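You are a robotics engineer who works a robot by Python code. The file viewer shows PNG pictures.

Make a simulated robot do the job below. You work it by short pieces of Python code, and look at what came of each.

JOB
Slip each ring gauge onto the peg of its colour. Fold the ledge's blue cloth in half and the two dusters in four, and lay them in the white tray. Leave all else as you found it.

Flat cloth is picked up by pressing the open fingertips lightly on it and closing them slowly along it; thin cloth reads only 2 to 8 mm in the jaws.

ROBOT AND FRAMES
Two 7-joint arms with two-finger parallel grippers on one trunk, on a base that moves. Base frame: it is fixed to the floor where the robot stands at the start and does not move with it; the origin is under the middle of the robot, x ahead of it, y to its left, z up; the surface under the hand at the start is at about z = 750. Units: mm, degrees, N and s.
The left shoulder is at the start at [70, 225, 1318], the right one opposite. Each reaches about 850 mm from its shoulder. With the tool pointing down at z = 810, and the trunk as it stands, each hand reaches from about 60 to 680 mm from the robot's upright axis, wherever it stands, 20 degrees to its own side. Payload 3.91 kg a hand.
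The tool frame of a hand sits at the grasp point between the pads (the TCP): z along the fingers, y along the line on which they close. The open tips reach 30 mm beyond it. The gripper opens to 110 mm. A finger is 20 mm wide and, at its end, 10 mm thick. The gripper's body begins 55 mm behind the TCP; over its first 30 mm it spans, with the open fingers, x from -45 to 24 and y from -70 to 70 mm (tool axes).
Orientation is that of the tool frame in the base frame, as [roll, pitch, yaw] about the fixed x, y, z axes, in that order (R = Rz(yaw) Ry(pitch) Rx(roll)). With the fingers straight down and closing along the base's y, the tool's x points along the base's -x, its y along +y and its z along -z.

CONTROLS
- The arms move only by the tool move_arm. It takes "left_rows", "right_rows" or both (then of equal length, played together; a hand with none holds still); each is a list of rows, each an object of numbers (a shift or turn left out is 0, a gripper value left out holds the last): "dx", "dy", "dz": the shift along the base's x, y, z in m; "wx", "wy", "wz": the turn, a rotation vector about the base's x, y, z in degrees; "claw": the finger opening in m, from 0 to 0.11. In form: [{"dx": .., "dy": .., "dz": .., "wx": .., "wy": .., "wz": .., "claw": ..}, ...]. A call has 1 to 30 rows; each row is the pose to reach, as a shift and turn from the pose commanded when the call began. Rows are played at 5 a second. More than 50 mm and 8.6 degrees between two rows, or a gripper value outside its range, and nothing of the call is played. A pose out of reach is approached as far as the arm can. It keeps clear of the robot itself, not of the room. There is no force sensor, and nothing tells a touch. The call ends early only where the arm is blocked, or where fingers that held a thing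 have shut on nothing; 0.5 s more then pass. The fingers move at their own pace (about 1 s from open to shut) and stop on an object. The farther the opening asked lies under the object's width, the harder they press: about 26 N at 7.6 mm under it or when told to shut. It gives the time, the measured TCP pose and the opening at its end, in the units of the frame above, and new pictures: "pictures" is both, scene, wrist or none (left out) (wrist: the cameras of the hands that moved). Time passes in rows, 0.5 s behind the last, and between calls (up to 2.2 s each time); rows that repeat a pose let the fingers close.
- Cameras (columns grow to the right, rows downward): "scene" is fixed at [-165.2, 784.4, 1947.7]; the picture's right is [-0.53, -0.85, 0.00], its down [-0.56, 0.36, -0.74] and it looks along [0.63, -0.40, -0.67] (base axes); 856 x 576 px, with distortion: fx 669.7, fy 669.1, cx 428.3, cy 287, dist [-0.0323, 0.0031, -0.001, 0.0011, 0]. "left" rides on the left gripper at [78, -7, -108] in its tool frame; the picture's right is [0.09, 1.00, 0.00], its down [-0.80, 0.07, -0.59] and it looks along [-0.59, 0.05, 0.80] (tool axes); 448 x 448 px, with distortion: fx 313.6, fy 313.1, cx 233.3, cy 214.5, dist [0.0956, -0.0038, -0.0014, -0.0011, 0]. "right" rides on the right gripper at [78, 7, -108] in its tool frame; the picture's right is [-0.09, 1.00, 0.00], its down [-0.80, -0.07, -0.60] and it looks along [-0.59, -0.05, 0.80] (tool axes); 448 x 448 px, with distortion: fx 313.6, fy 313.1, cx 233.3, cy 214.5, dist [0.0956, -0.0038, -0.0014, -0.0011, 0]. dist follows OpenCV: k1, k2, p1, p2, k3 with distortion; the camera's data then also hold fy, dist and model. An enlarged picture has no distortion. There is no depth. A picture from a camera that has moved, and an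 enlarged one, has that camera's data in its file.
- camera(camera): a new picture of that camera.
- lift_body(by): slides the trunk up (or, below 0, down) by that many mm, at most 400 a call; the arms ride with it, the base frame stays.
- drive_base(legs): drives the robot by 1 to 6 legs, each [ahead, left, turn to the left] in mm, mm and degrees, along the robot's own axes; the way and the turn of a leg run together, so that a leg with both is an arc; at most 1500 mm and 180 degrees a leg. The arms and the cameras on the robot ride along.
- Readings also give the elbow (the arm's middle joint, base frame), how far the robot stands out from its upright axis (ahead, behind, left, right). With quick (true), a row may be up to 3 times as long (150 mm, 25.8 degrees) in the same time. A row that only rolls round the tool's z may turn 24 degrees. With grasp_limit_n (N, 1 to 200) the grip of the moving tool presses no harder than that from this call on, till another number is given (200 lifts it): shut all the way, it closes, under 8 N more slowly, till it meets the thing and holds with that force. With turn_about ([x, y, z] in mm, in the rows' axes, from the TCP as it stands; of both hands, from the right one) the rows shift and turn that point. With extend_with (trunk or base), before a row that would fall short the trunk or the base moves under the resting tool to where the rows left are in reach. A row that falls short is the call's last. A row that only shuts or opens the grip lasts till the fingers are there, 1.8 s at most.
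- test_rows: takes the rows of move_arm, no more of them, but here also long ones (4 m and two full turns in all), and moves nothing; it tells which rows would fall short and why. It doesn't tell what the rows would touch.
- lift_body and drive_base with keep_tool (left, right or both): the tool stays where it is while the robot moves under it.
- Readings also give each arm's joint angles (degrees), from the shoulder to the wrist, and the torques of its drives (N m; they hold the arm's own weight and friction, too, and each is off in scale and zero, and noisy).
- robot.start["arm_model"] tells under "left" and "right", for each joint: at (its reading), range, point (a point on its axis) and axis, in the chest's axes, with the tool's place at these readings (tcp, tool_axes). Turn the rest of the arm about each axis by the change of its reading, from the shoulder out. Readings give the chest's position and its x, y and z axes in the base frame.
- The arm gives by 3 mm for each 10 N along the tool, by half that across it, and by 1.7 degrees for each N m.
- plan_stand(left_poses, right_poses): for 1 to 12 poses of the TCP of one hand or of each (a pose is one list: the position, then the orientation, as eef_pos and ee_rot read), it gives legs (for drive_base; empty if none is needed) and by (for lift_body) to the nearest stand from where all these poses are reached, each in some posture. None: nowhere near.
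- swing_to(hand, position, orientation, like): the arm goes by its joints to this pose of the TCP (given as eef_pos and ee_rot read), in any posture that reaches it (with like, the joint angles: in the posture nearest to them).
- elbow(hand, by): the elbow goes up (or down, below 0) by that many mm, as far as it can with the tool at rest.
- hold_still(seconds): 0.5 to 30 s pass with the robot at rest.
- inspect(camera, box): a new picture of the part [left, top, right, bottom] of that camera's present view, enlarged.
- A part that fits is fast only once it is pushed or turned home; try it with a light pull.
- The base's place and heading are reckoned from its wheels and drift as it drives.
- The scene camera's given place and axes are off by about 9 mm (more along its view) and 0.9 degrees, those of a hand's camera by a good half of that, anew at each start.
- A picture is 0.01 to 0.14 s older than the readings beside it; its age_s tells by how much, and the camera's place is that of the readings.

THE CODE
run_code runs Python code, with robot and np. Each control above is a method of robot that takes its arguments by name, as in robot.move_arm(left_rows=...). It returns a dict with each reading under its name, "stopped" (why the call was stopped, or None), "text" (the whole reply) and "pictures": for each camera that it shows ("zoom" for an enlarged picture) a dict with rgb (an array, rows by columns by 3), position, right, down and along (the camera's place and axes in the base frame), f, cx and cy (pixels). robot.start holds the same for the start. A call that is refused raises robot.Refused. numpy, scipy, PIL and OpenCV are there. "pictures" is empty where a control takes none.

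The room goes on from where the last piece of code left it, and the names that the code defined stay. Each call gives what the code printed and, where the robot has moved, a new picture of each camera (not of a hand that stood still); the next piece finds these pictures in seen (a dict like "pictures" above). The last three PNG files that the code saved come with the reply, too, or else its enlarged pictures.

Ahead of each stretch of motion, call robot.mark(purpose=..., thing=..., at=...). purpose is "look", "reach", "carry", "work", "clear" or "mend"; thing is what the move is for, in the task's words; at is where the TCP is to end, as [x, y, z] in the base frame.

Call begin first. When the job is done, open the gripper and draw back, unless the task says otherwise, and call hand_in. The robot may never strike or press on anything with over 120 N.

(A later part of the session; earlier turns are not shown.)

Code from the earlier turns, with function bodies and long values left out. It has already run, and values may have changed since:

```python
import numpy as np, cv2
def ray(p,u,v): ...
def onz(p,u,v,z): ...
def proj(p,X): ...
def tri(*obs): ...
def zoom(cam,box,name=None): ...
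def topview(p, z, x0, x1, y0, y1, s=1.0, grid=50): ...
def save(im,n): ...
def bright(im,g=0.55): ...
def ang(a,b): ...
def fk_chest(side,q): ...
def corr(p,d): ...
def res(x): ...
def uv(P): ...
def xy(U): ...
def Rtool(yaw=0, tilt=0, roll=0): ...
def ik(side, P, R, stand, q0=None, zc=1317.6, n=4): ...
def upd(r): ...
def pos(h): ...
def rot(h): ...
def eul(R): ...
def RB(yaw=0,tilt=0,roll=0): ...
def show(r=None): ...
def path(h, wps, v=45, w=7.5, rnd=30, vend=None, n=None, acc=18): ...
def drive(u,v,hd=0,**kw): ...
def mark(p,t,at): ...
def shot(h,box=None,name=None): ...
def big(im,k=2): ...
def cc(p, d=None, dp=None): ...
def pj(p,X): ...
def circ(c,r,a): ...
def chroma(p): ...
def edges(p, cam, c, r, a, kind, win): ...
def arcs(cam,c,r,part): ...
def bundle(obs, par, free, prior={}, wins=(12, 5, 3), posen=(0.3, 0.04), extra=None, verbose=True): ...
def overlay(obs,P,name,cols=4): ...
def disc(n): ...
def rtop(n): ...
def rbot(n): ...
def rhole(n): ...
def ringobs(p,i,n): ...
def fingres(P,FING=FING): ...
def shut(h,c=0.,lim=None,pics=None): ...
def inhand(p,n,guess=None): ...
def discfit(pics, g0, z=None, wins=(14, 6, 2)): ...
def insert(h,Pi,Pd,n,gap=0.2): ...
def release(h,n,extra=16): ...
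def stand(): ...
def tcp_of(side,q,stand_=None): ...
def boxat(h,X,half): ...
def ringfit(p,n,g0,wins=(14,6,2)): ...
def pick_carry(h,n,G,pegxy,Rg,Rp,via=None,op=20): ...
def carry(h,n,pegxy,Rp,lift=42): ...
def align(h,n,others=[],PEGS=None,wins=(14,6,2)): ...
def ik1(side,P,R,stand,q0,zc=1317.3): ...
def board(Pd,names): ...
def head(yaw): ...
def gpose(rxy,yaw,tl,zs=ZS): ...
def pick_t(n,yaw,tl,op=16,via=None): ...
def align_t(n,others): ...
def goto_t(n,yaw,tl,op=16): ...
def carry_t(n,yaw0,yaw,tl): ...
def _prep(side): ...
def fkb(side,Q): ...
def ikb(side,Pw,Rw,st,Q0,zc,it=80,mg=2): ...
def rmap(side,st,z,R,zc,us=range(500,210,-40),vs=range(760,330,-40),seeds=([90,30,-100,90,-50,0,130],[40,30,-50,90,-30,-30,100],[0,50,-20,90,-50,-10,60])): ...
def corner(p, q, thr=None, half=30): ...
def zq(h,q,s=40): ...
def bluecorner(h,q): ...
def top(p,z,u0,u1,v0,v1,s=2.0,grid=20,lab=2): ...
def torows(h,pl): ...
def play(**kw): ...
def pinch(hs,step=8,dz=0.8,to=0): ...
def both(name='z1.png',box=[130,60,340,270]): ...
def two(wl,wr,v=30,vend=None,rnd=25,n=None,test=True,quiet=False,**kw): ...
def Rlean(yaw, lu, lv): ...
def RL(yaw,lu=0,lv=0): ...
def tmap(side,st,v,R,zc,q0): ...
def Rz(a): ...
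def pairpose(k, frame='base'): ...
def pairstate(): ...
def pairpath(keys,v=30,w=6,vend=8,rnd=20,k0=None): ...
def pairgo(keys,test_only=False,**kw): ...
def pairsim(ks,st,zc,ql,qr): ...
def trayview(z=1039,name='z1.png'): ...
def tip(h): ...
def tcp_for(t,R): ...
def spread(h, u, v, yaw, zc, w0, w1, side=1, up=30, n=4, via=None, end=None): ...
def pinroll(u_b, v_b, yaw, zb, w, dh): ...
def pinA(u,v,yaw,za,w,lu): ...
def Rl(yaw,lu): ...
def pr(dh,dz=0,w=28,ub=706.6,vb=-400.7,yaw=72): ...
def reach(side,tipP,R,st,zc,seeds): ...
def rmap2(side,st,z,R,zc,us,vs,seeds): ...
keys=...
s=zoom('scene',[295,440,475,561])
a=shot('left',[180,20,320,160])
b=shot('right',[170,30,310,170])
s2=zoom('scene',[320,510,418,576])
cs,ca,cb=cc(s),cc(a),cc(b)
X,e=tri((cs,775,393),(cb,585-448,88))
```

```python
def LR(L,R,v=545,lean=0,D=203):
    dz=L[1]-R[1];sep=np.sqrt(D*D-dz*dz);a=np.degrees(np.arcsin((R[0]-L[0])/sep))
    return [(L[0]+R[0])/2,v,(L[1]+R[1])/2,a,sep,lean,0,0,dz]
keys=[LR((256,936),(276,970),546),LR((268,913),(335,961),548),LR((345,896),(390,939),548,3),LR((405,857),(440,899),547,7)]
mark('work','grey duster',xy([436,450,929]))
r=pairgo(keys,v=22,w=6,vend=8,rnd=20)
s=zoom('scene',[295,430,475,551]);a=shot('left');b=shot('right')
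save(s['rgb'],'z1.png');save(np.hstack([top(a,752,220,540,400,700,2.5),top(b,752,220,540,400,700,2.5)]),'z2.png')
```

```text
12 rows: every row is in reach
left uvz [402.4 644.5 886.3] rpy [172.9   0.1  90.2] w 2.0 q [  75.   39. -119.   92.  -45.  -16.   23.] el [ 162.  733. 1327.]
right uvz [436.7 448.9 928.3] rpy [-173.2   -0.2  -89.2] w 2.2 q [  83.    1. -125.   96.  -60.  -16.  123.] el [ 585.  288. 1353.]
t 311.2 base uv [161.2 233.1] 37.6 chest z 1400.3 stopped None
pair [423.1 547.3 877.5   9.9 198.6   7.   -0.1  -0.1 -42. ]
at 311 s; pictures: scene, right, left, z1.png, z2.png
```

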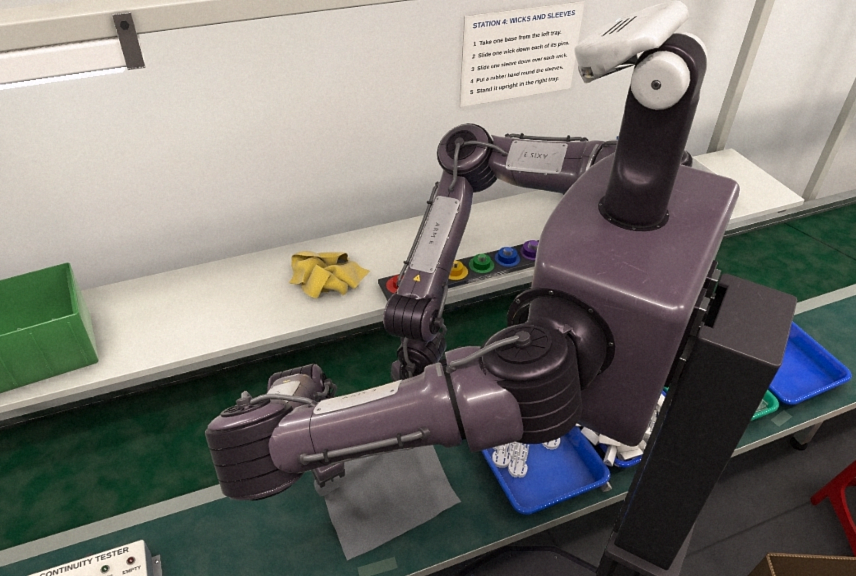

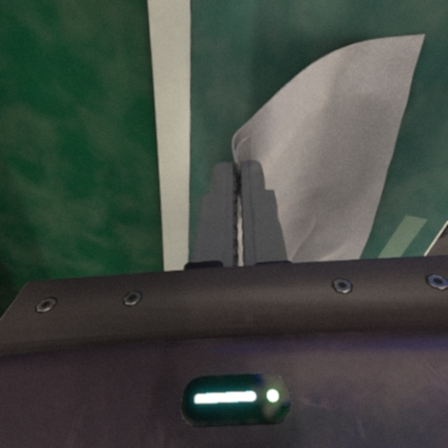

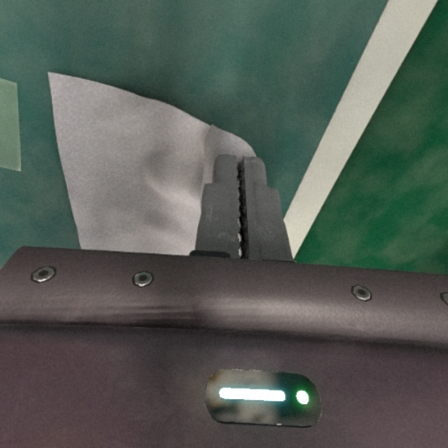

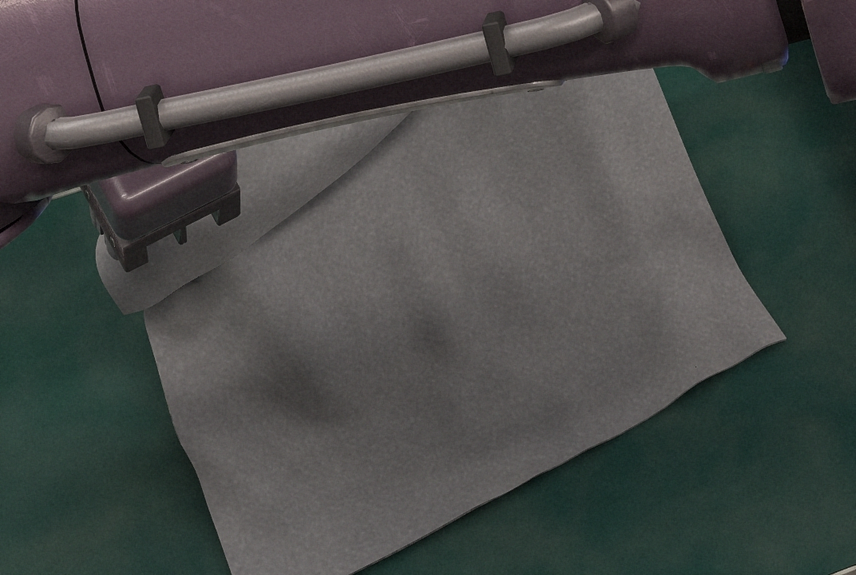

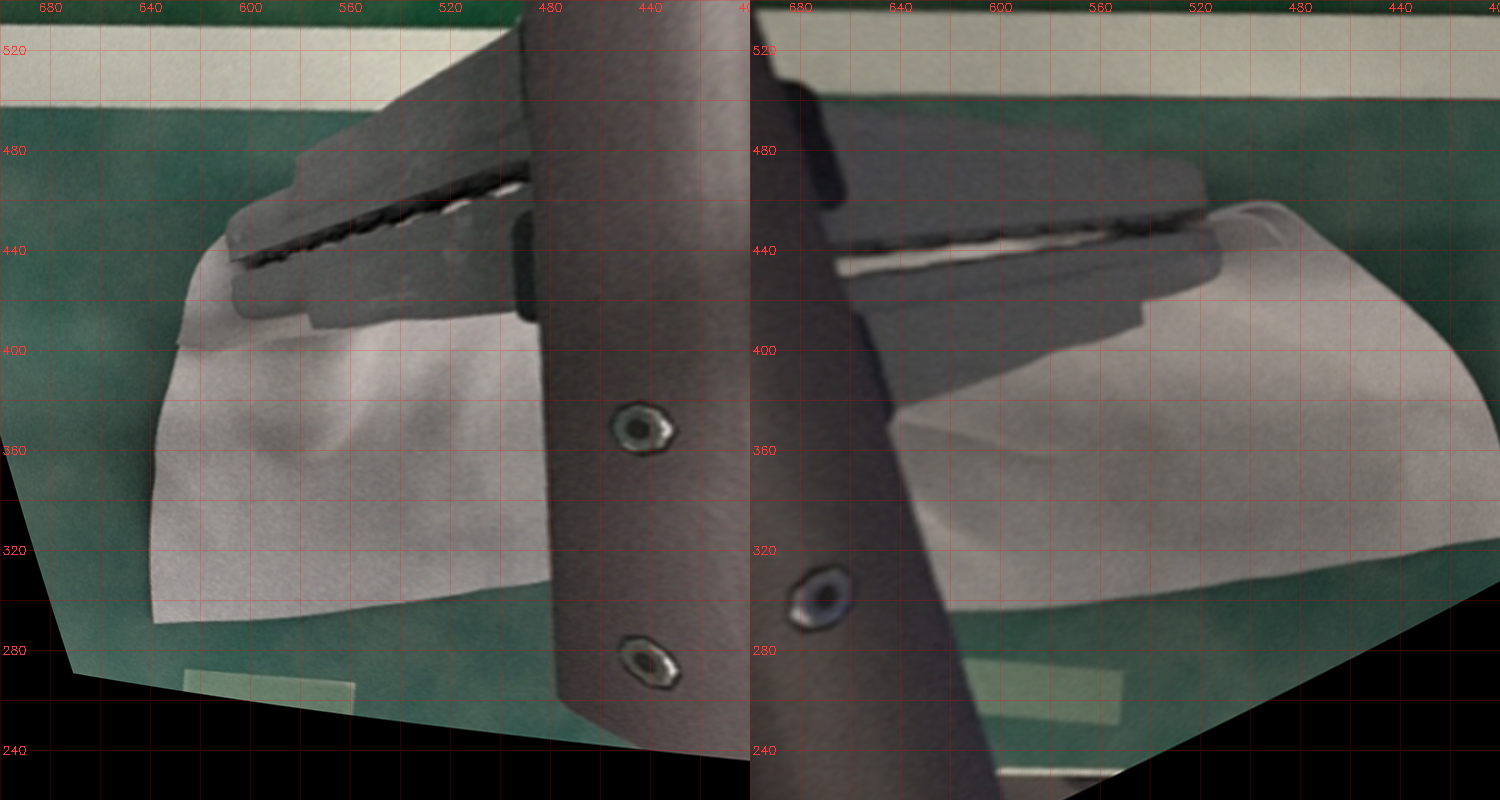

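```python
BLc=np.array([291,639.]);BRc=np.array([326,398.])
def SZ(sl,zl,sr,zr,lean=0,BL=None,BR=None,ml=18.5,mr=23.5,D=203):
    BL=BLc if BL is None else np.array(BL,float);BR=BRc if BR is None else np.array(BR,float)
    e=(BL-BR)/np.linalg.norm(BL-BR);al=np.array([e[1],-e[0]])
    L=BL+al*sl-e*ml;R=BR+al*sr+e*mr;c=(L+R)/2;d=L-R;dz=zl-zr
    sep=min(np.linalg.norm(d),np.sqrt(D*D-dz*dz))
    return [c[0],c[1],(zl+zr)/2,np.degrees(np.arctan2(-d[0],d[1])),sep,lean,0,0,dz]
keys=[SZ(152,812,158,838,6),SZ(122,822,120,846,2),SZ(82,808,68,824,-2),SZ(52,778,30,782,-4)]
print(np.round(keys,1))
mark('work','grey duster',xy([352,425,812]))
r=pairgo(keys,v=18,w=5,vend=6,rnd=18)
a=shot('left');b=shot('right');s=zoom('scene',[295,450,475,571])
save(s['rgb'],'z1.png');save(np.hstack([top(a,752,250,500,380,680,3),top(b,752,250,500,380,680,3)]),'z2.png')
```

```text
[[461.5 543.3 825.   10.  201.3   6.    0.    0.  -26. ]
 [427.9 538.4 834.    7.7 201.5   2.    0.    0.  -24. ]
 [382.4 531.8 816.    4.3 202.   -2.    0.    0.  -16. ]
 [348.7 526.9 780.    2.  202.7  -4.    0.    0.   -4. ]]
13 rows: every row is in reach
left uvz [346.1 627.8 808.6] rpy [-175.8   -0.2   82.4] w 2.0 q [  66.   31. -122.   80.  -47.  -13.   15.] el [ 184.  709. 1281.]
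right uvz [353.1 425.4 811.7] rpy [176.3   0.2 -98. ] w 2.2 q [  62.   -2. -127.   80.  -48.  -20.  118.] el [ 547.  272. 1247.]
t 314.4 base uv [161.2 233.1] 37.6 chest z 1399.8 stopped None
pair [347.6 526.6 780.2   2.1 202.5  -3.9   0.2   0.2  -3.1]
at 314 s; pictures: scene, right, left, z1.png, z2.png
```

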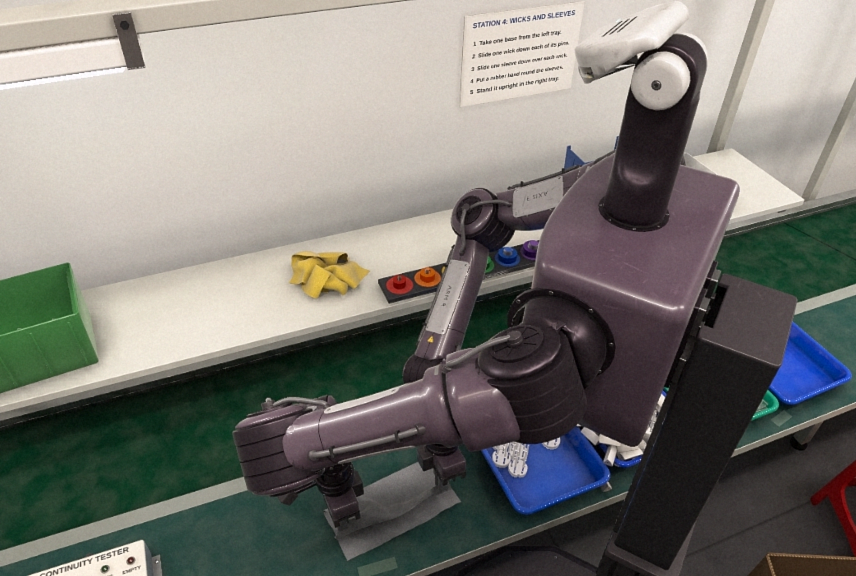

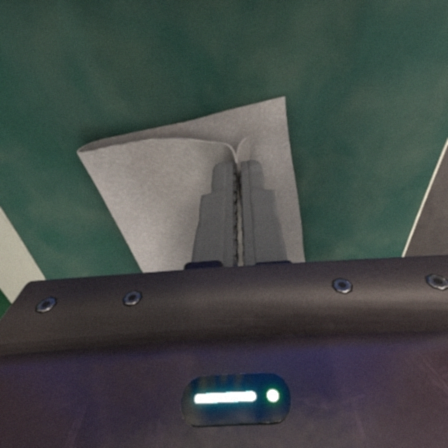

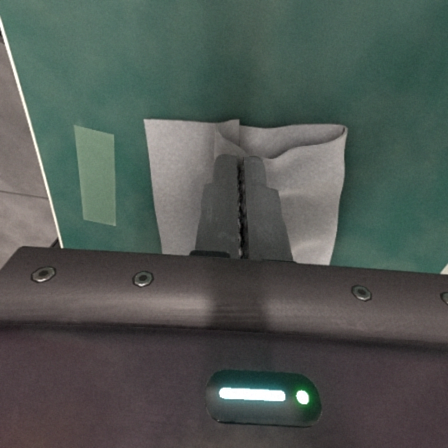

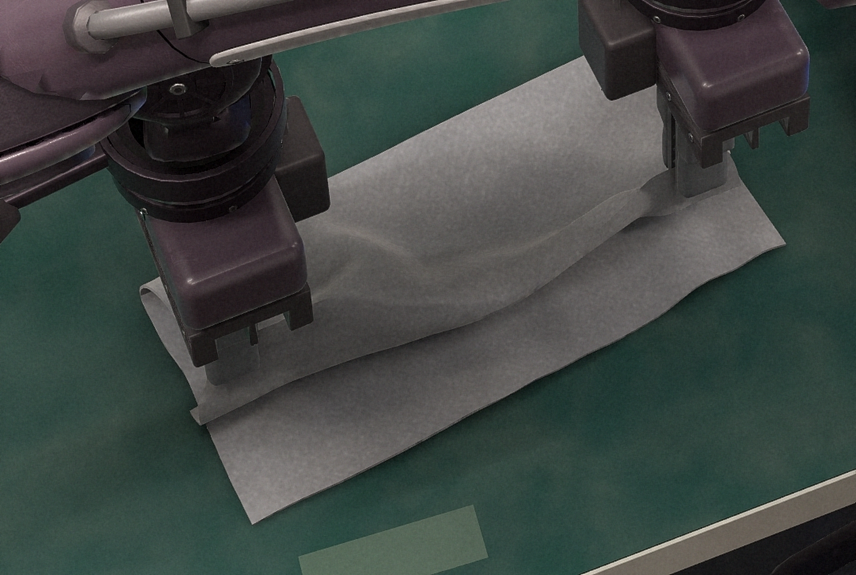

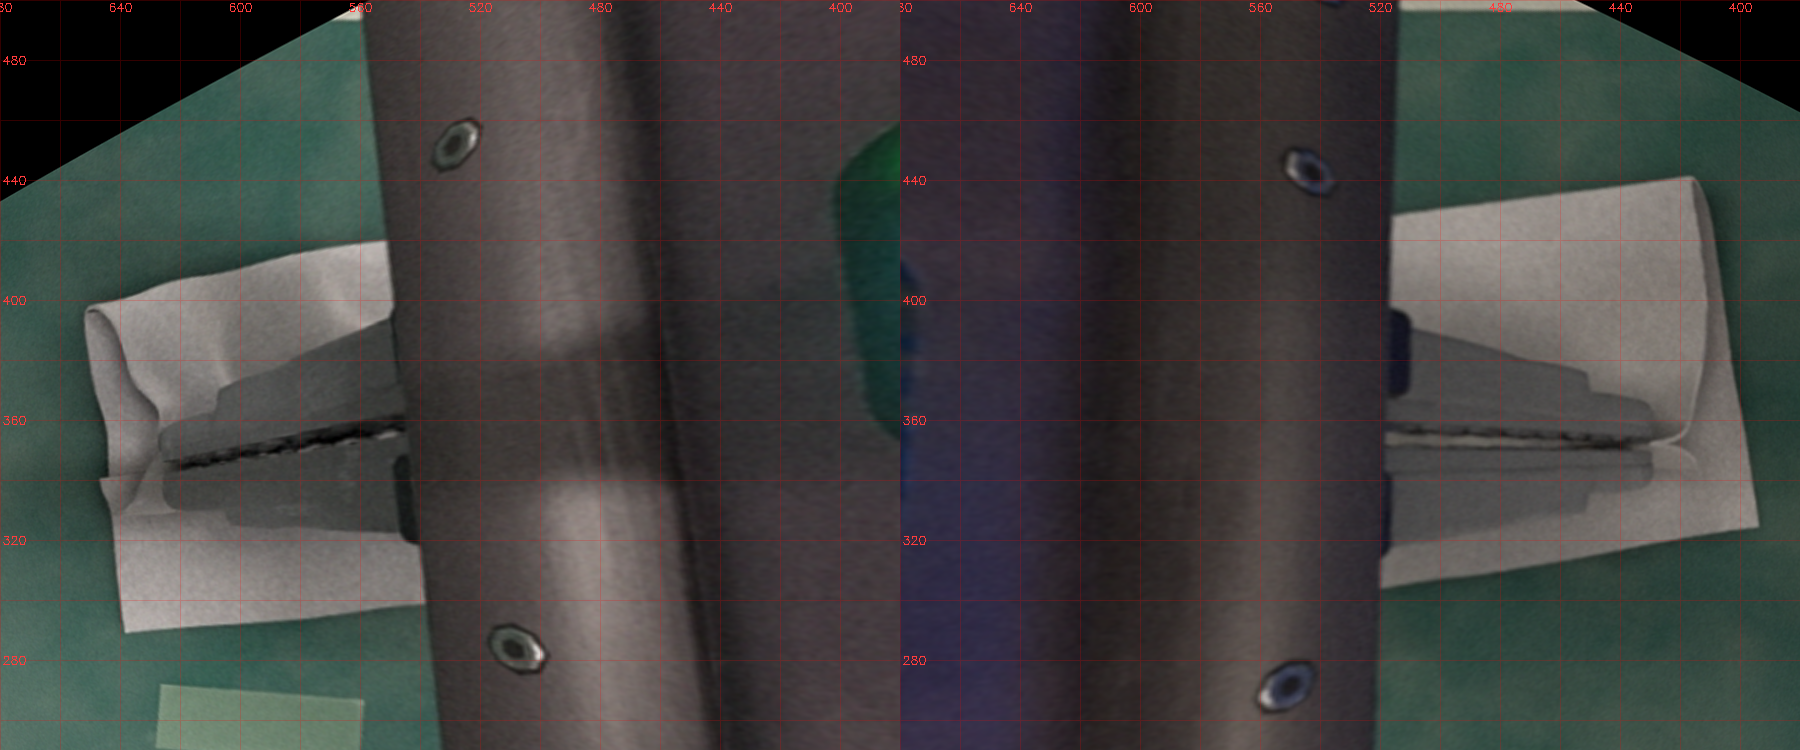

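```python
a=shot('left',[170,100,290,220]);s=zoom('scene',[322,510,382,550])
save(big(a['rgb'],2),'z1.png');save(cv2.convertScaleAbs(s['rgb'],alpha=1.8),'z2.png')
```

```text
at 314 s; pictures: z1.png, z2.png
```

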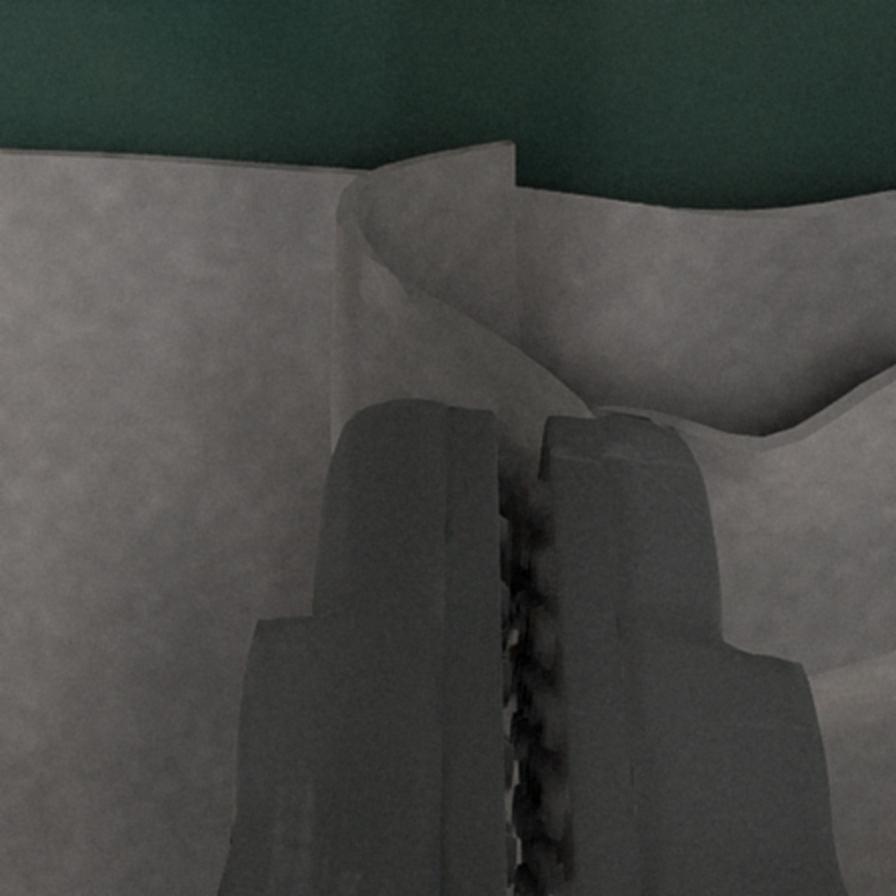

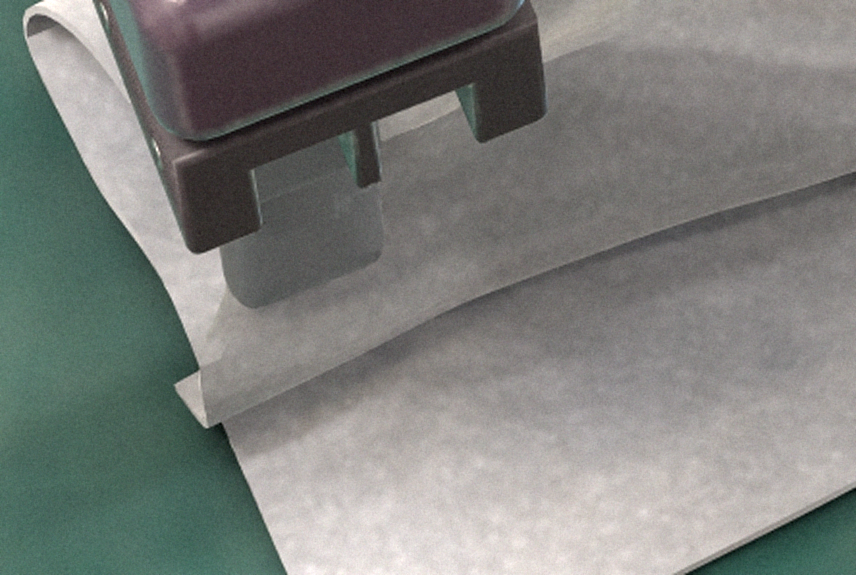

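```python
def hand(h,u,v,z,face,lean,lv=0):
    R=Rz(face-9.8)@Rlean(-90 if h=='left' else 90,lean,lv);return xy([u,v,z])-30*R[:,2],R
wl=[(*hand('left',349,626,801,3,-16),0),(*hand('left',340,625,796,5,-34),0)]
wr=[(*hand('right',350,423,783,4,-7),0),(*hand('right',345,422,778,6,-10),0)]
mark('work','grey duster',wl[-1][0])
two(wl,wr,v=16,vend=6,rnd=8,n=6)
a=shot('left',[140,90,330,280]);s=zoom('scene',[318,500,398,554])
save(big(a['rgb'],2),'z1.png');save(cv2.convertScaleAbs(s['rgb'],alpha=1.8),'z2.png')
```

```text
6 rows: every row is in reach
left uvz [356.5 626.5 820. ] rpy [-146.3    0.3   84.9] w 2.0 q [  60.   -0. -128.   33.  -78.   16.    6.] el [ 293.  595. 1239.]
right uvz [350.8 422.3 807.6] rpy [170.   -0.2 -93.9] w 2.2 q [  62.    0. -127.   79.  -46.  -12.  111.] el [ 553.  265. 1246.]
t 316.8 base uv [161.2 233.1] 37.6 chest z 1399.8 stopped None
at 317 s; pictures: scene, right, left, z1.png, z2.png
```

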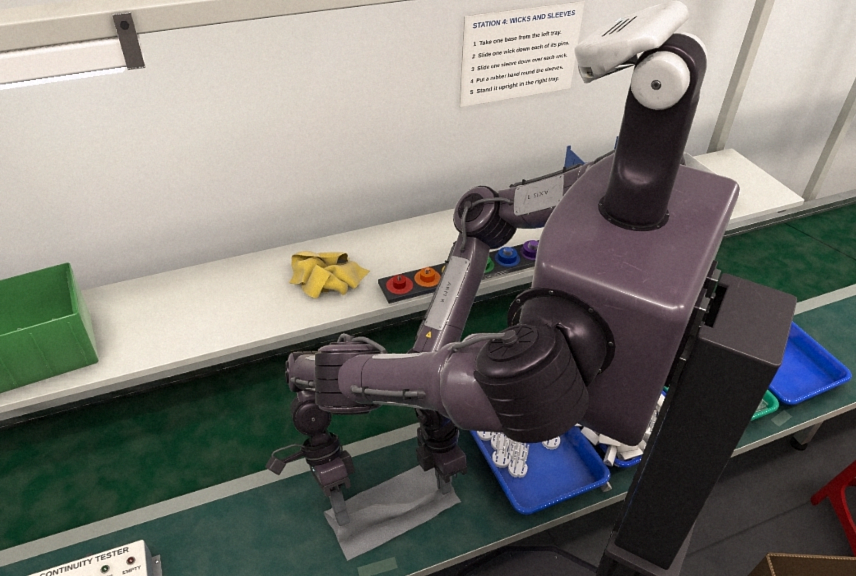

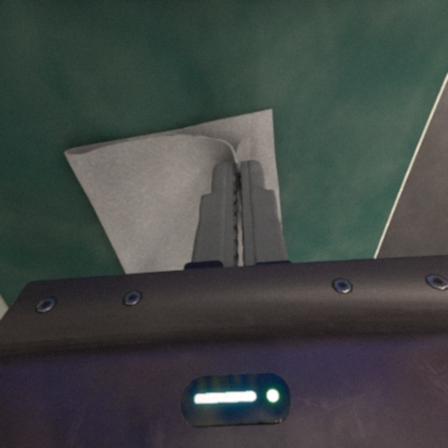

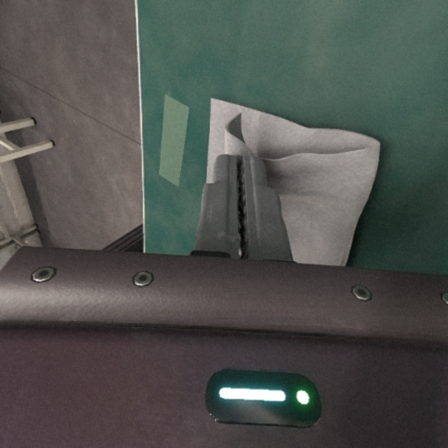

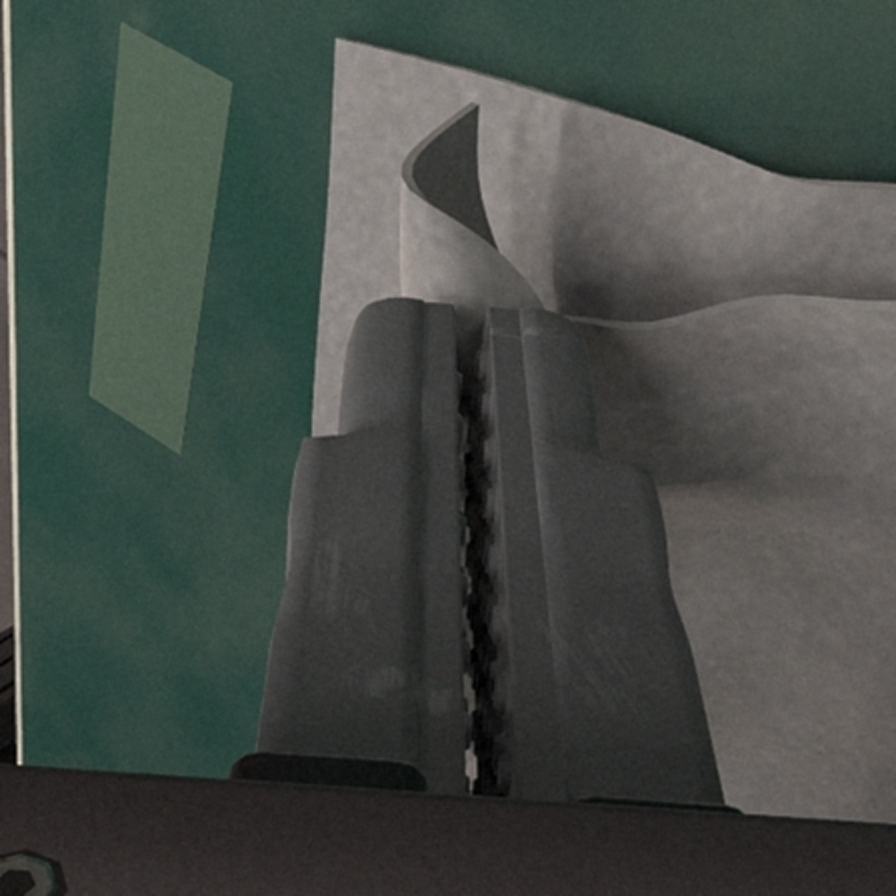

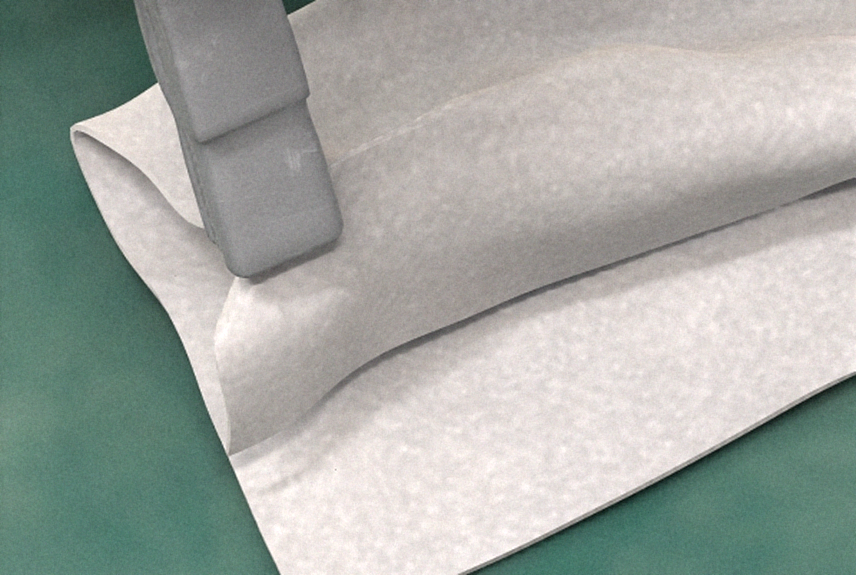

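```python
wl=[(*hand('left',334,624,814,5,-34),0),(*hand('left',309,621,809,6,-34),0),(*hand('left',306,620,790,6,-34),0)]
wr=[(*hand('right',344,422,802,6,-18),0),(*hand('right',330,420,799,7,-24),0),(*hand('right',327,419,780,7,-24),0)]
mark('work','grey duster',wl[-1][0])
two(wl,wr,v=14,vend=6,rnd=8,n=7)
a=shot('left');b=shot('right');s=zoom('scene',[315,465,475,573])
save(np.hstack([top(a,752,250,500,380,680,3),top(b,752,250,500,380,680,3)]),'z1.png');save(cv2.convertScaleAbs(big(s['rgb'],1.5),alpha=1.6),'z2.png')
```

```text
7 rows: every row is in reach
left uvz [323.6 621.3 815.7] rpy [-145.7    0.    86.2] w 2.0 q [  61.    8. -124.   45.  -77.   10.   12.] el [ 270.  627. 1243.]
right uvz [339.  420.9 807.1] rpy [155.7   0.  -92.6] w 2.2 q [  59.    4. -124.   74.  -43.    3.  102.] el [ 559.  248. 1237.]
t 319.5 base uv [161.2 233.1] 37.6 chest z 1399.8 stopped None
at 320 s; pictures: scene, right, left, z1.png, z2.png
```

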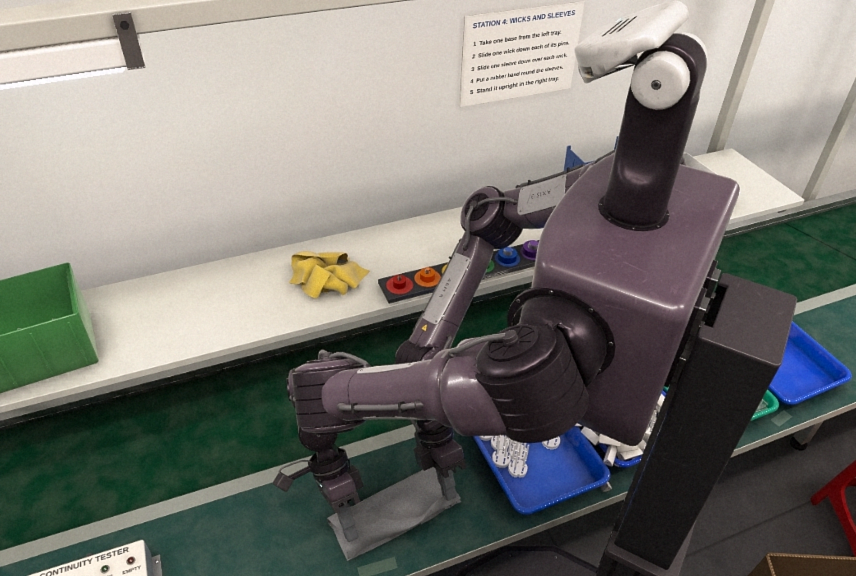

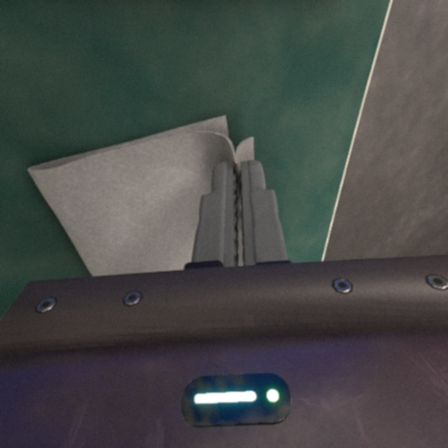

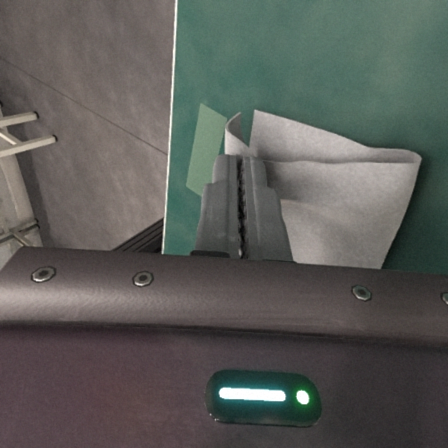

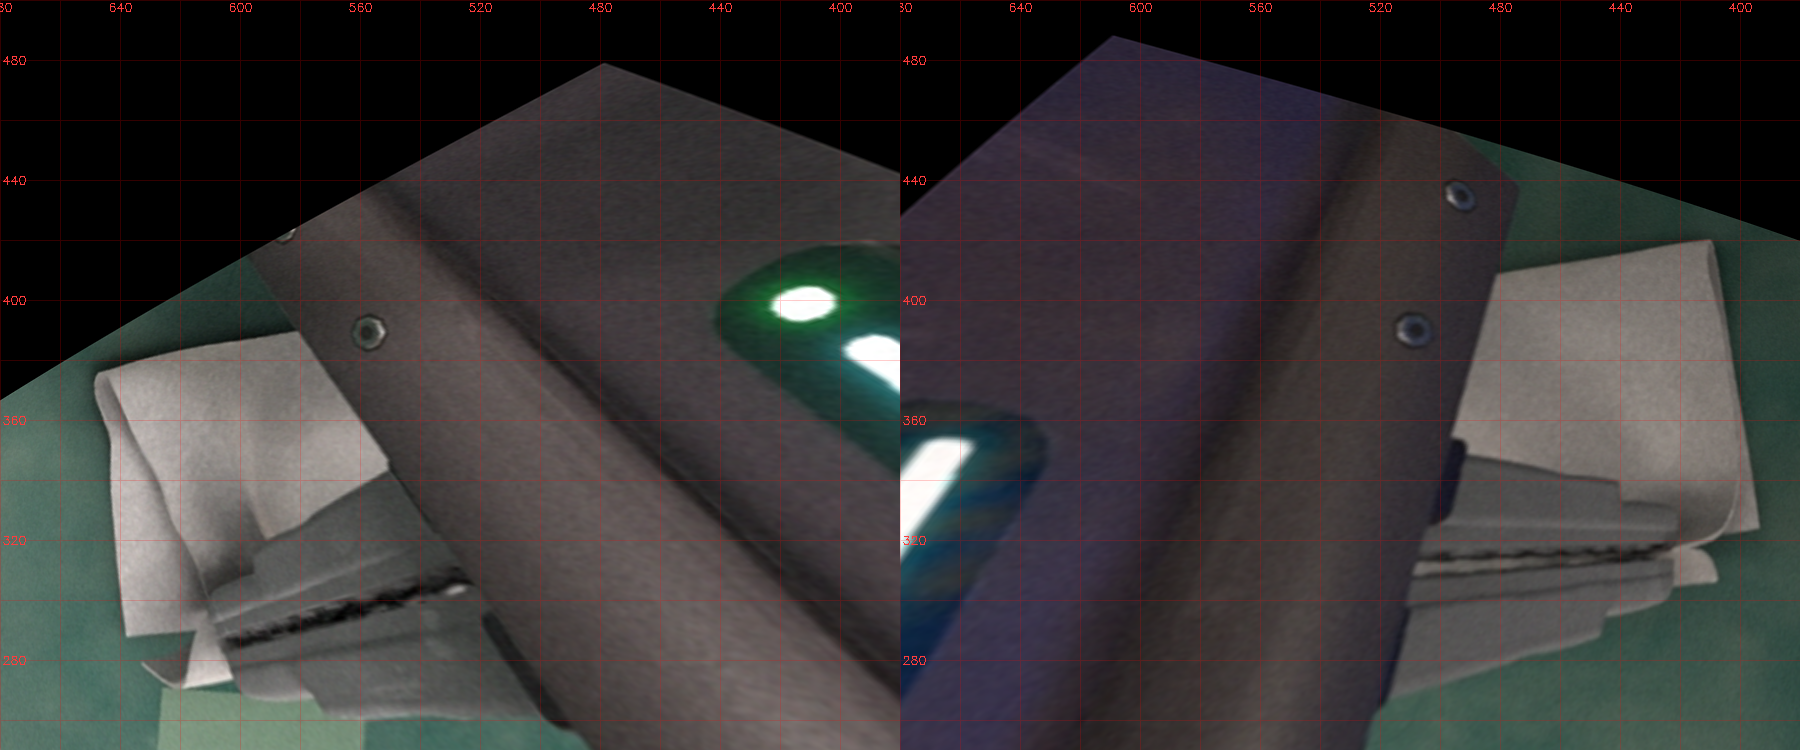

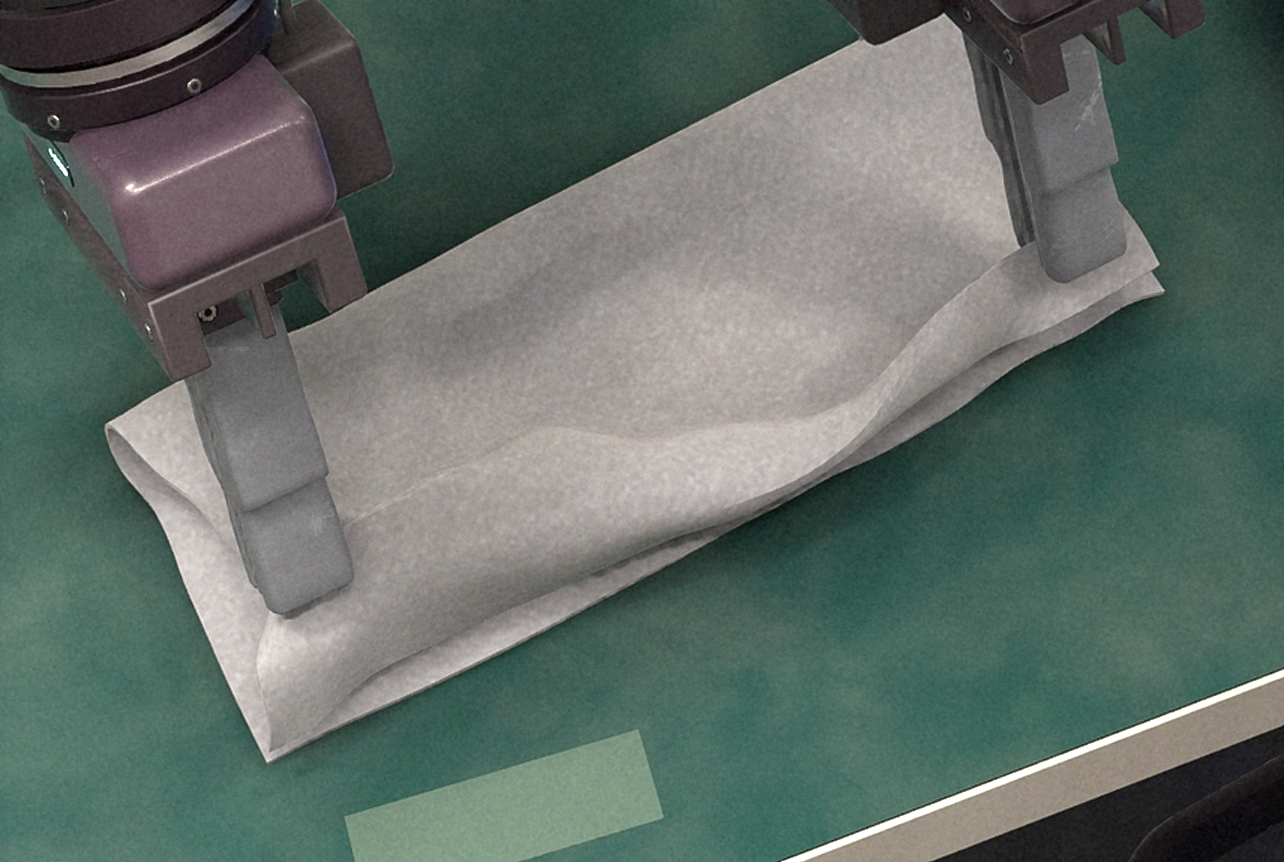

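```python
wl=[(*hand('left',310,621,784,6,-34),0),(*hand('left',326,622,779,6,-30),0),(*hand('left',339,624,769,6,-22),0),(*hand('left',342,624,759.5,6,-12),0)]
wr=[(*hand('right',334,420,777,7,-22),0),(*hand('right',342,421,768,7,-16),0),(*hand('right',343,421,758.5,7,-10),0)]
mark('work','grey duster',wl[-1][0])
two(wl,wr,v=9,vend=4,rnd=8,n=9)
print(tip('left'),tip('right'))
a=shot('left');b=shot('right');s=zoom('scene',[315,465,475,573])
save(np.hstack([top(a,752,250,500,380,680,3),top(b,752,250,500,380,680,3)]),'z1.png');save(cv2.convertScaleAbs(big(s['rgb'],1.5),alpha=1.6),'z2.png')
```

```text
9 rows: every row is in reach
left uvz [347.6 625.  789.5] rpy [-167.9    0.    86.2] w 2.0 q [  62.   24. -119.   68.  -55.   -7.   17.] el [ 212.  683. 1257.]
right uvz [348.1 421.5 788.2] rpy [170.2   0.  -93.1] w 2.2 q [  57.    0. -125.   75.  -45.  -14.  106.] el [ 543.  258. 1228.]
t 321.8 base uv [161.2 233.1] 37.6 chest z 1399.2 stopped None
[341.3 624.3 760.2] [343.1 420.9 758.6]
at 322 s; pictures: scene, right, left, z1.png, z2.png
```

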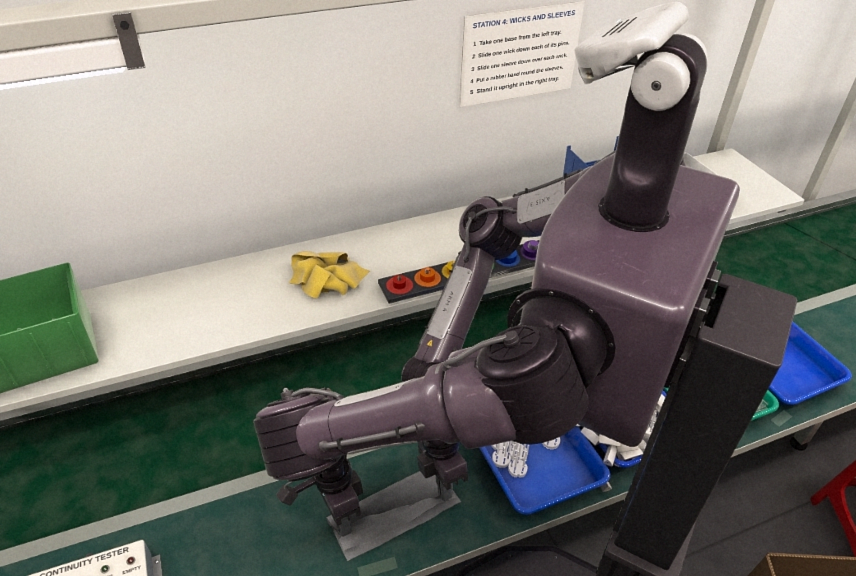

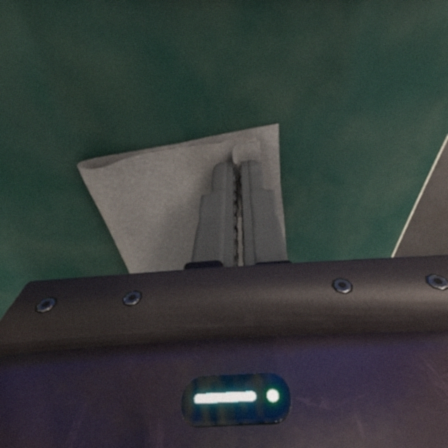

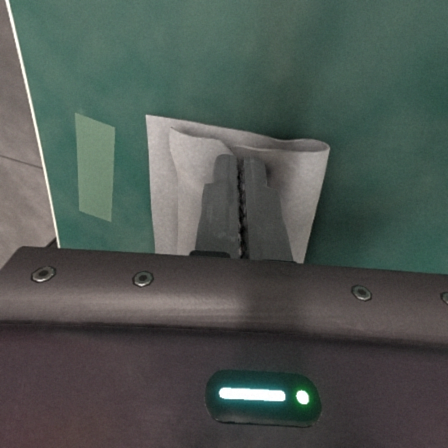

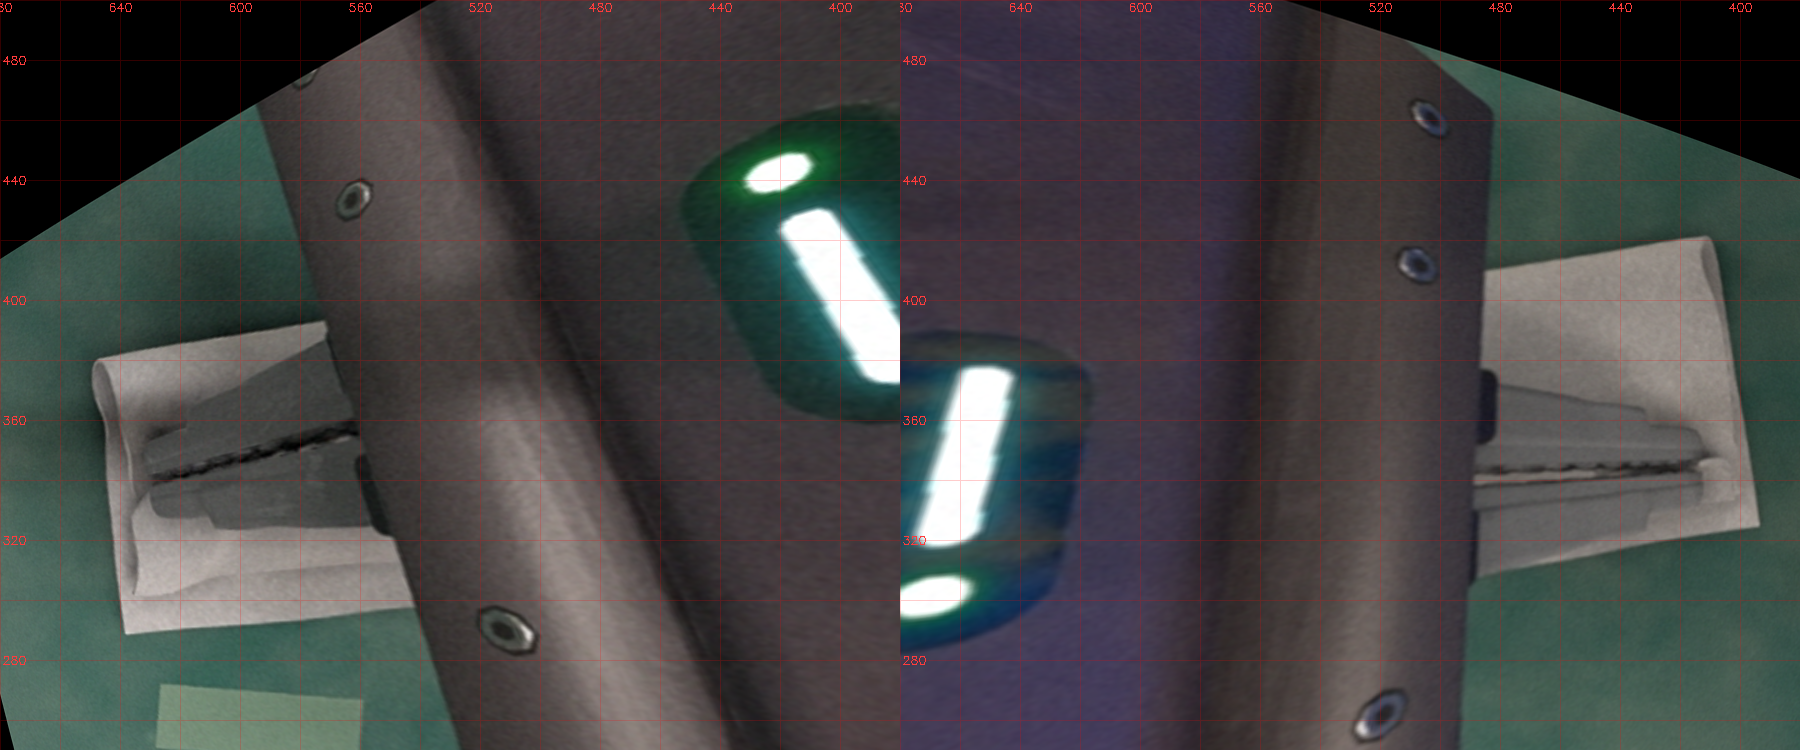

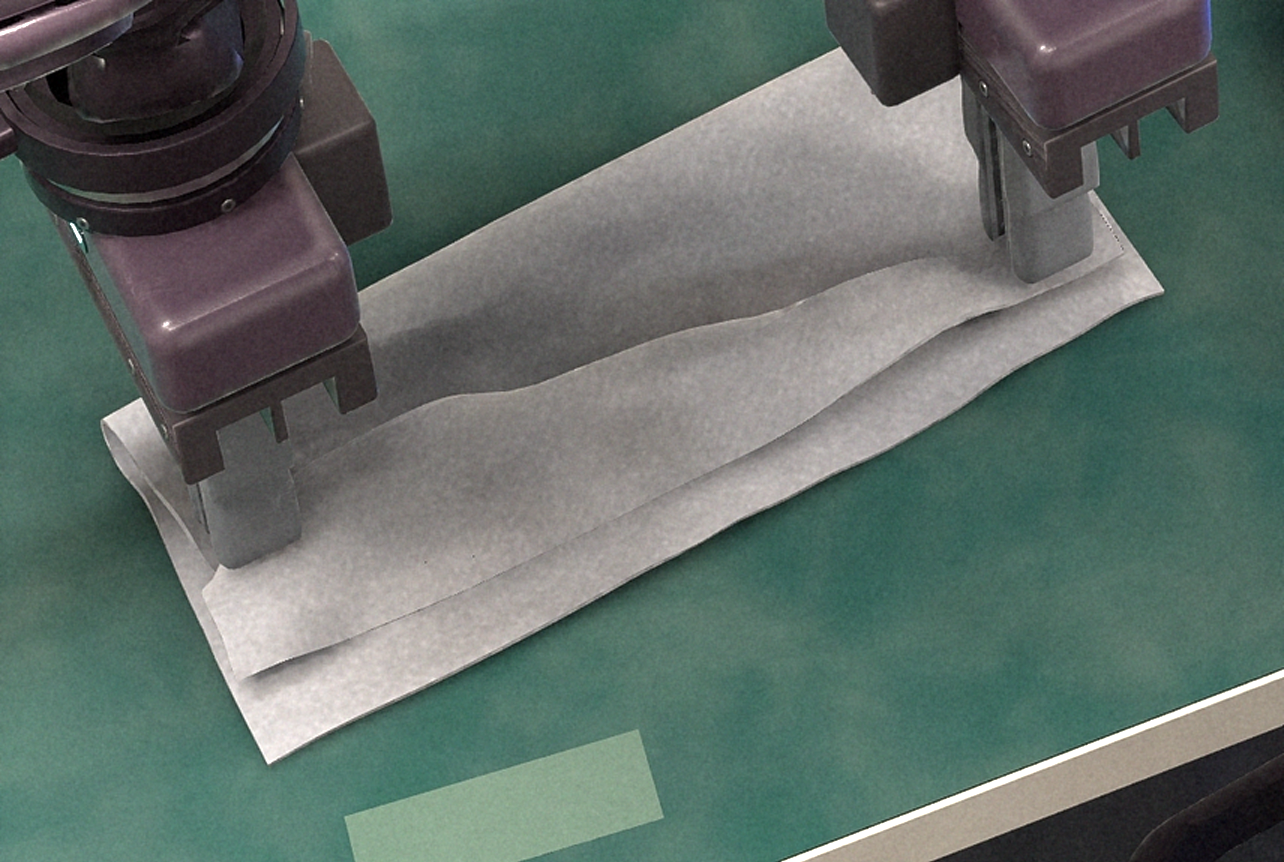

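```python
a=shot('left',[140,80,340,200]);b=shot('right',[70,100,290,220])
f=lambda p:cv2.convertScaleAbs(big(p['rgb'],2),alpha=1.6)
save(f(a),'z1.png');save(f(b),'z2.png')
```

```text
at 322 s; pictures: z1.png, z2.png
```

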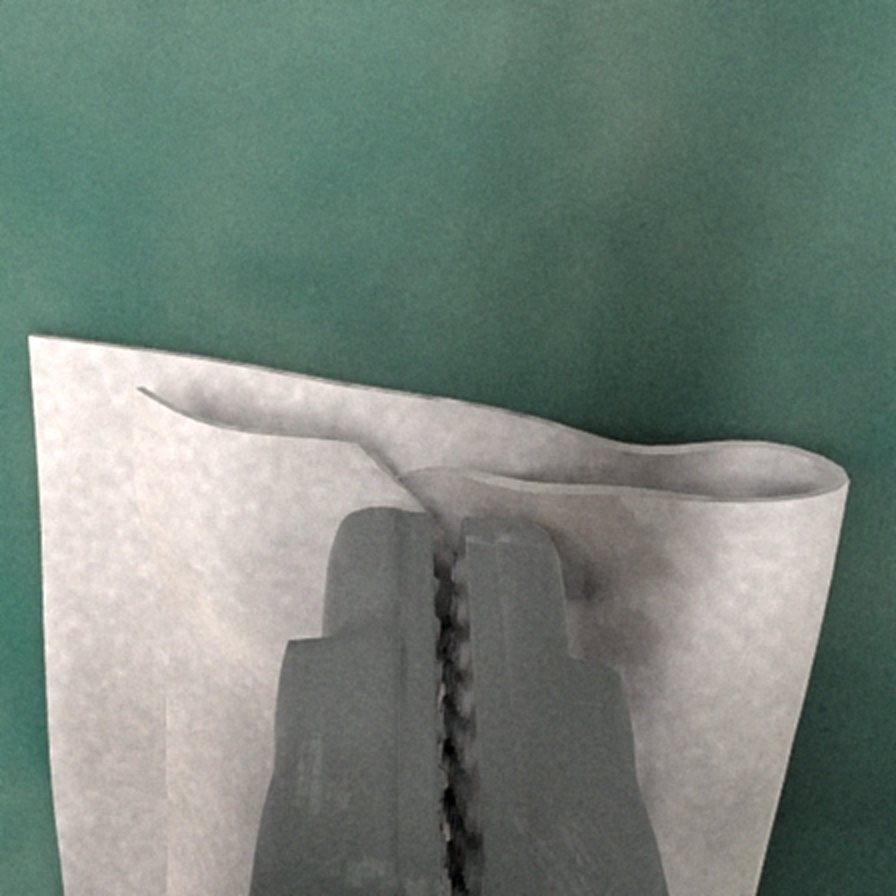

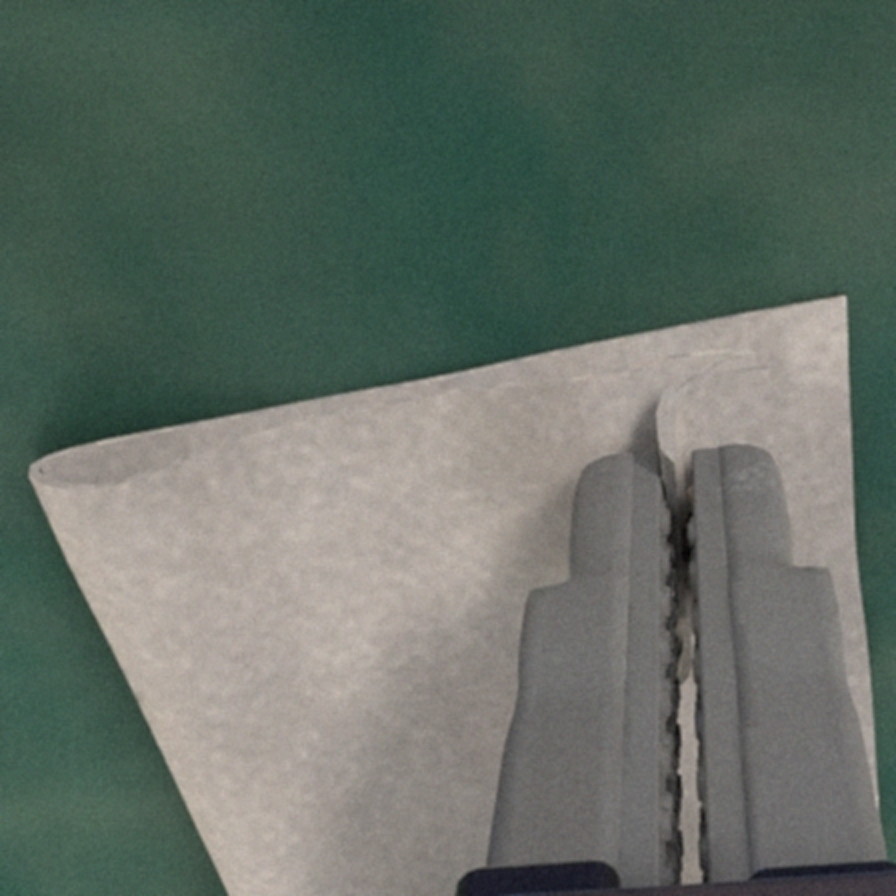

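```python
def handF(h,u,v,z,face,lean,w,which):
    # which=+1: (u,v,z) is the inner tip edge of the finger on the +along side; -1: of the other
    R=Rz(face-9.8)@Rlean(-90 if h=='left' else 90,lean,0);y=R[:,1]*(1 if h=='left' else -1)
    return xy([u,v,z])-which*y*w/2-30*R[:,2],R,w
mark('work','grey duster',handF('left',342.5,624.3,760,7,-10,36,1)[0])
a=[handF('left',342.5,624.3,760.2,7,-11,w,1) for w in (8,16,24,31,36,36)]
b=[handF('right',344.2,421,758.8,8,-11,w,1) for w in (6,11,16,20,20,20)]
play(left=a,right=b,quiet=True)
a=shot('left',[100,70,340,220]);b=shot('right',[70,90,310,230]);s=zoom('scene',[315,465,475,573])
save(np.hstack([f(a),f(b)]),'z1.png');save(cv2.convertScaleAbs(big(s['rgb'],1.5),alpha=1.6),'z2.png')
save(np.hstack([top(a,752,270,440,560,680,4),top(b,752,270,440,370,490,4)]),'z3.png')
```

```text
at 324 s; pictures: scene, right, left, z1.png, z2.png, z3.png
```

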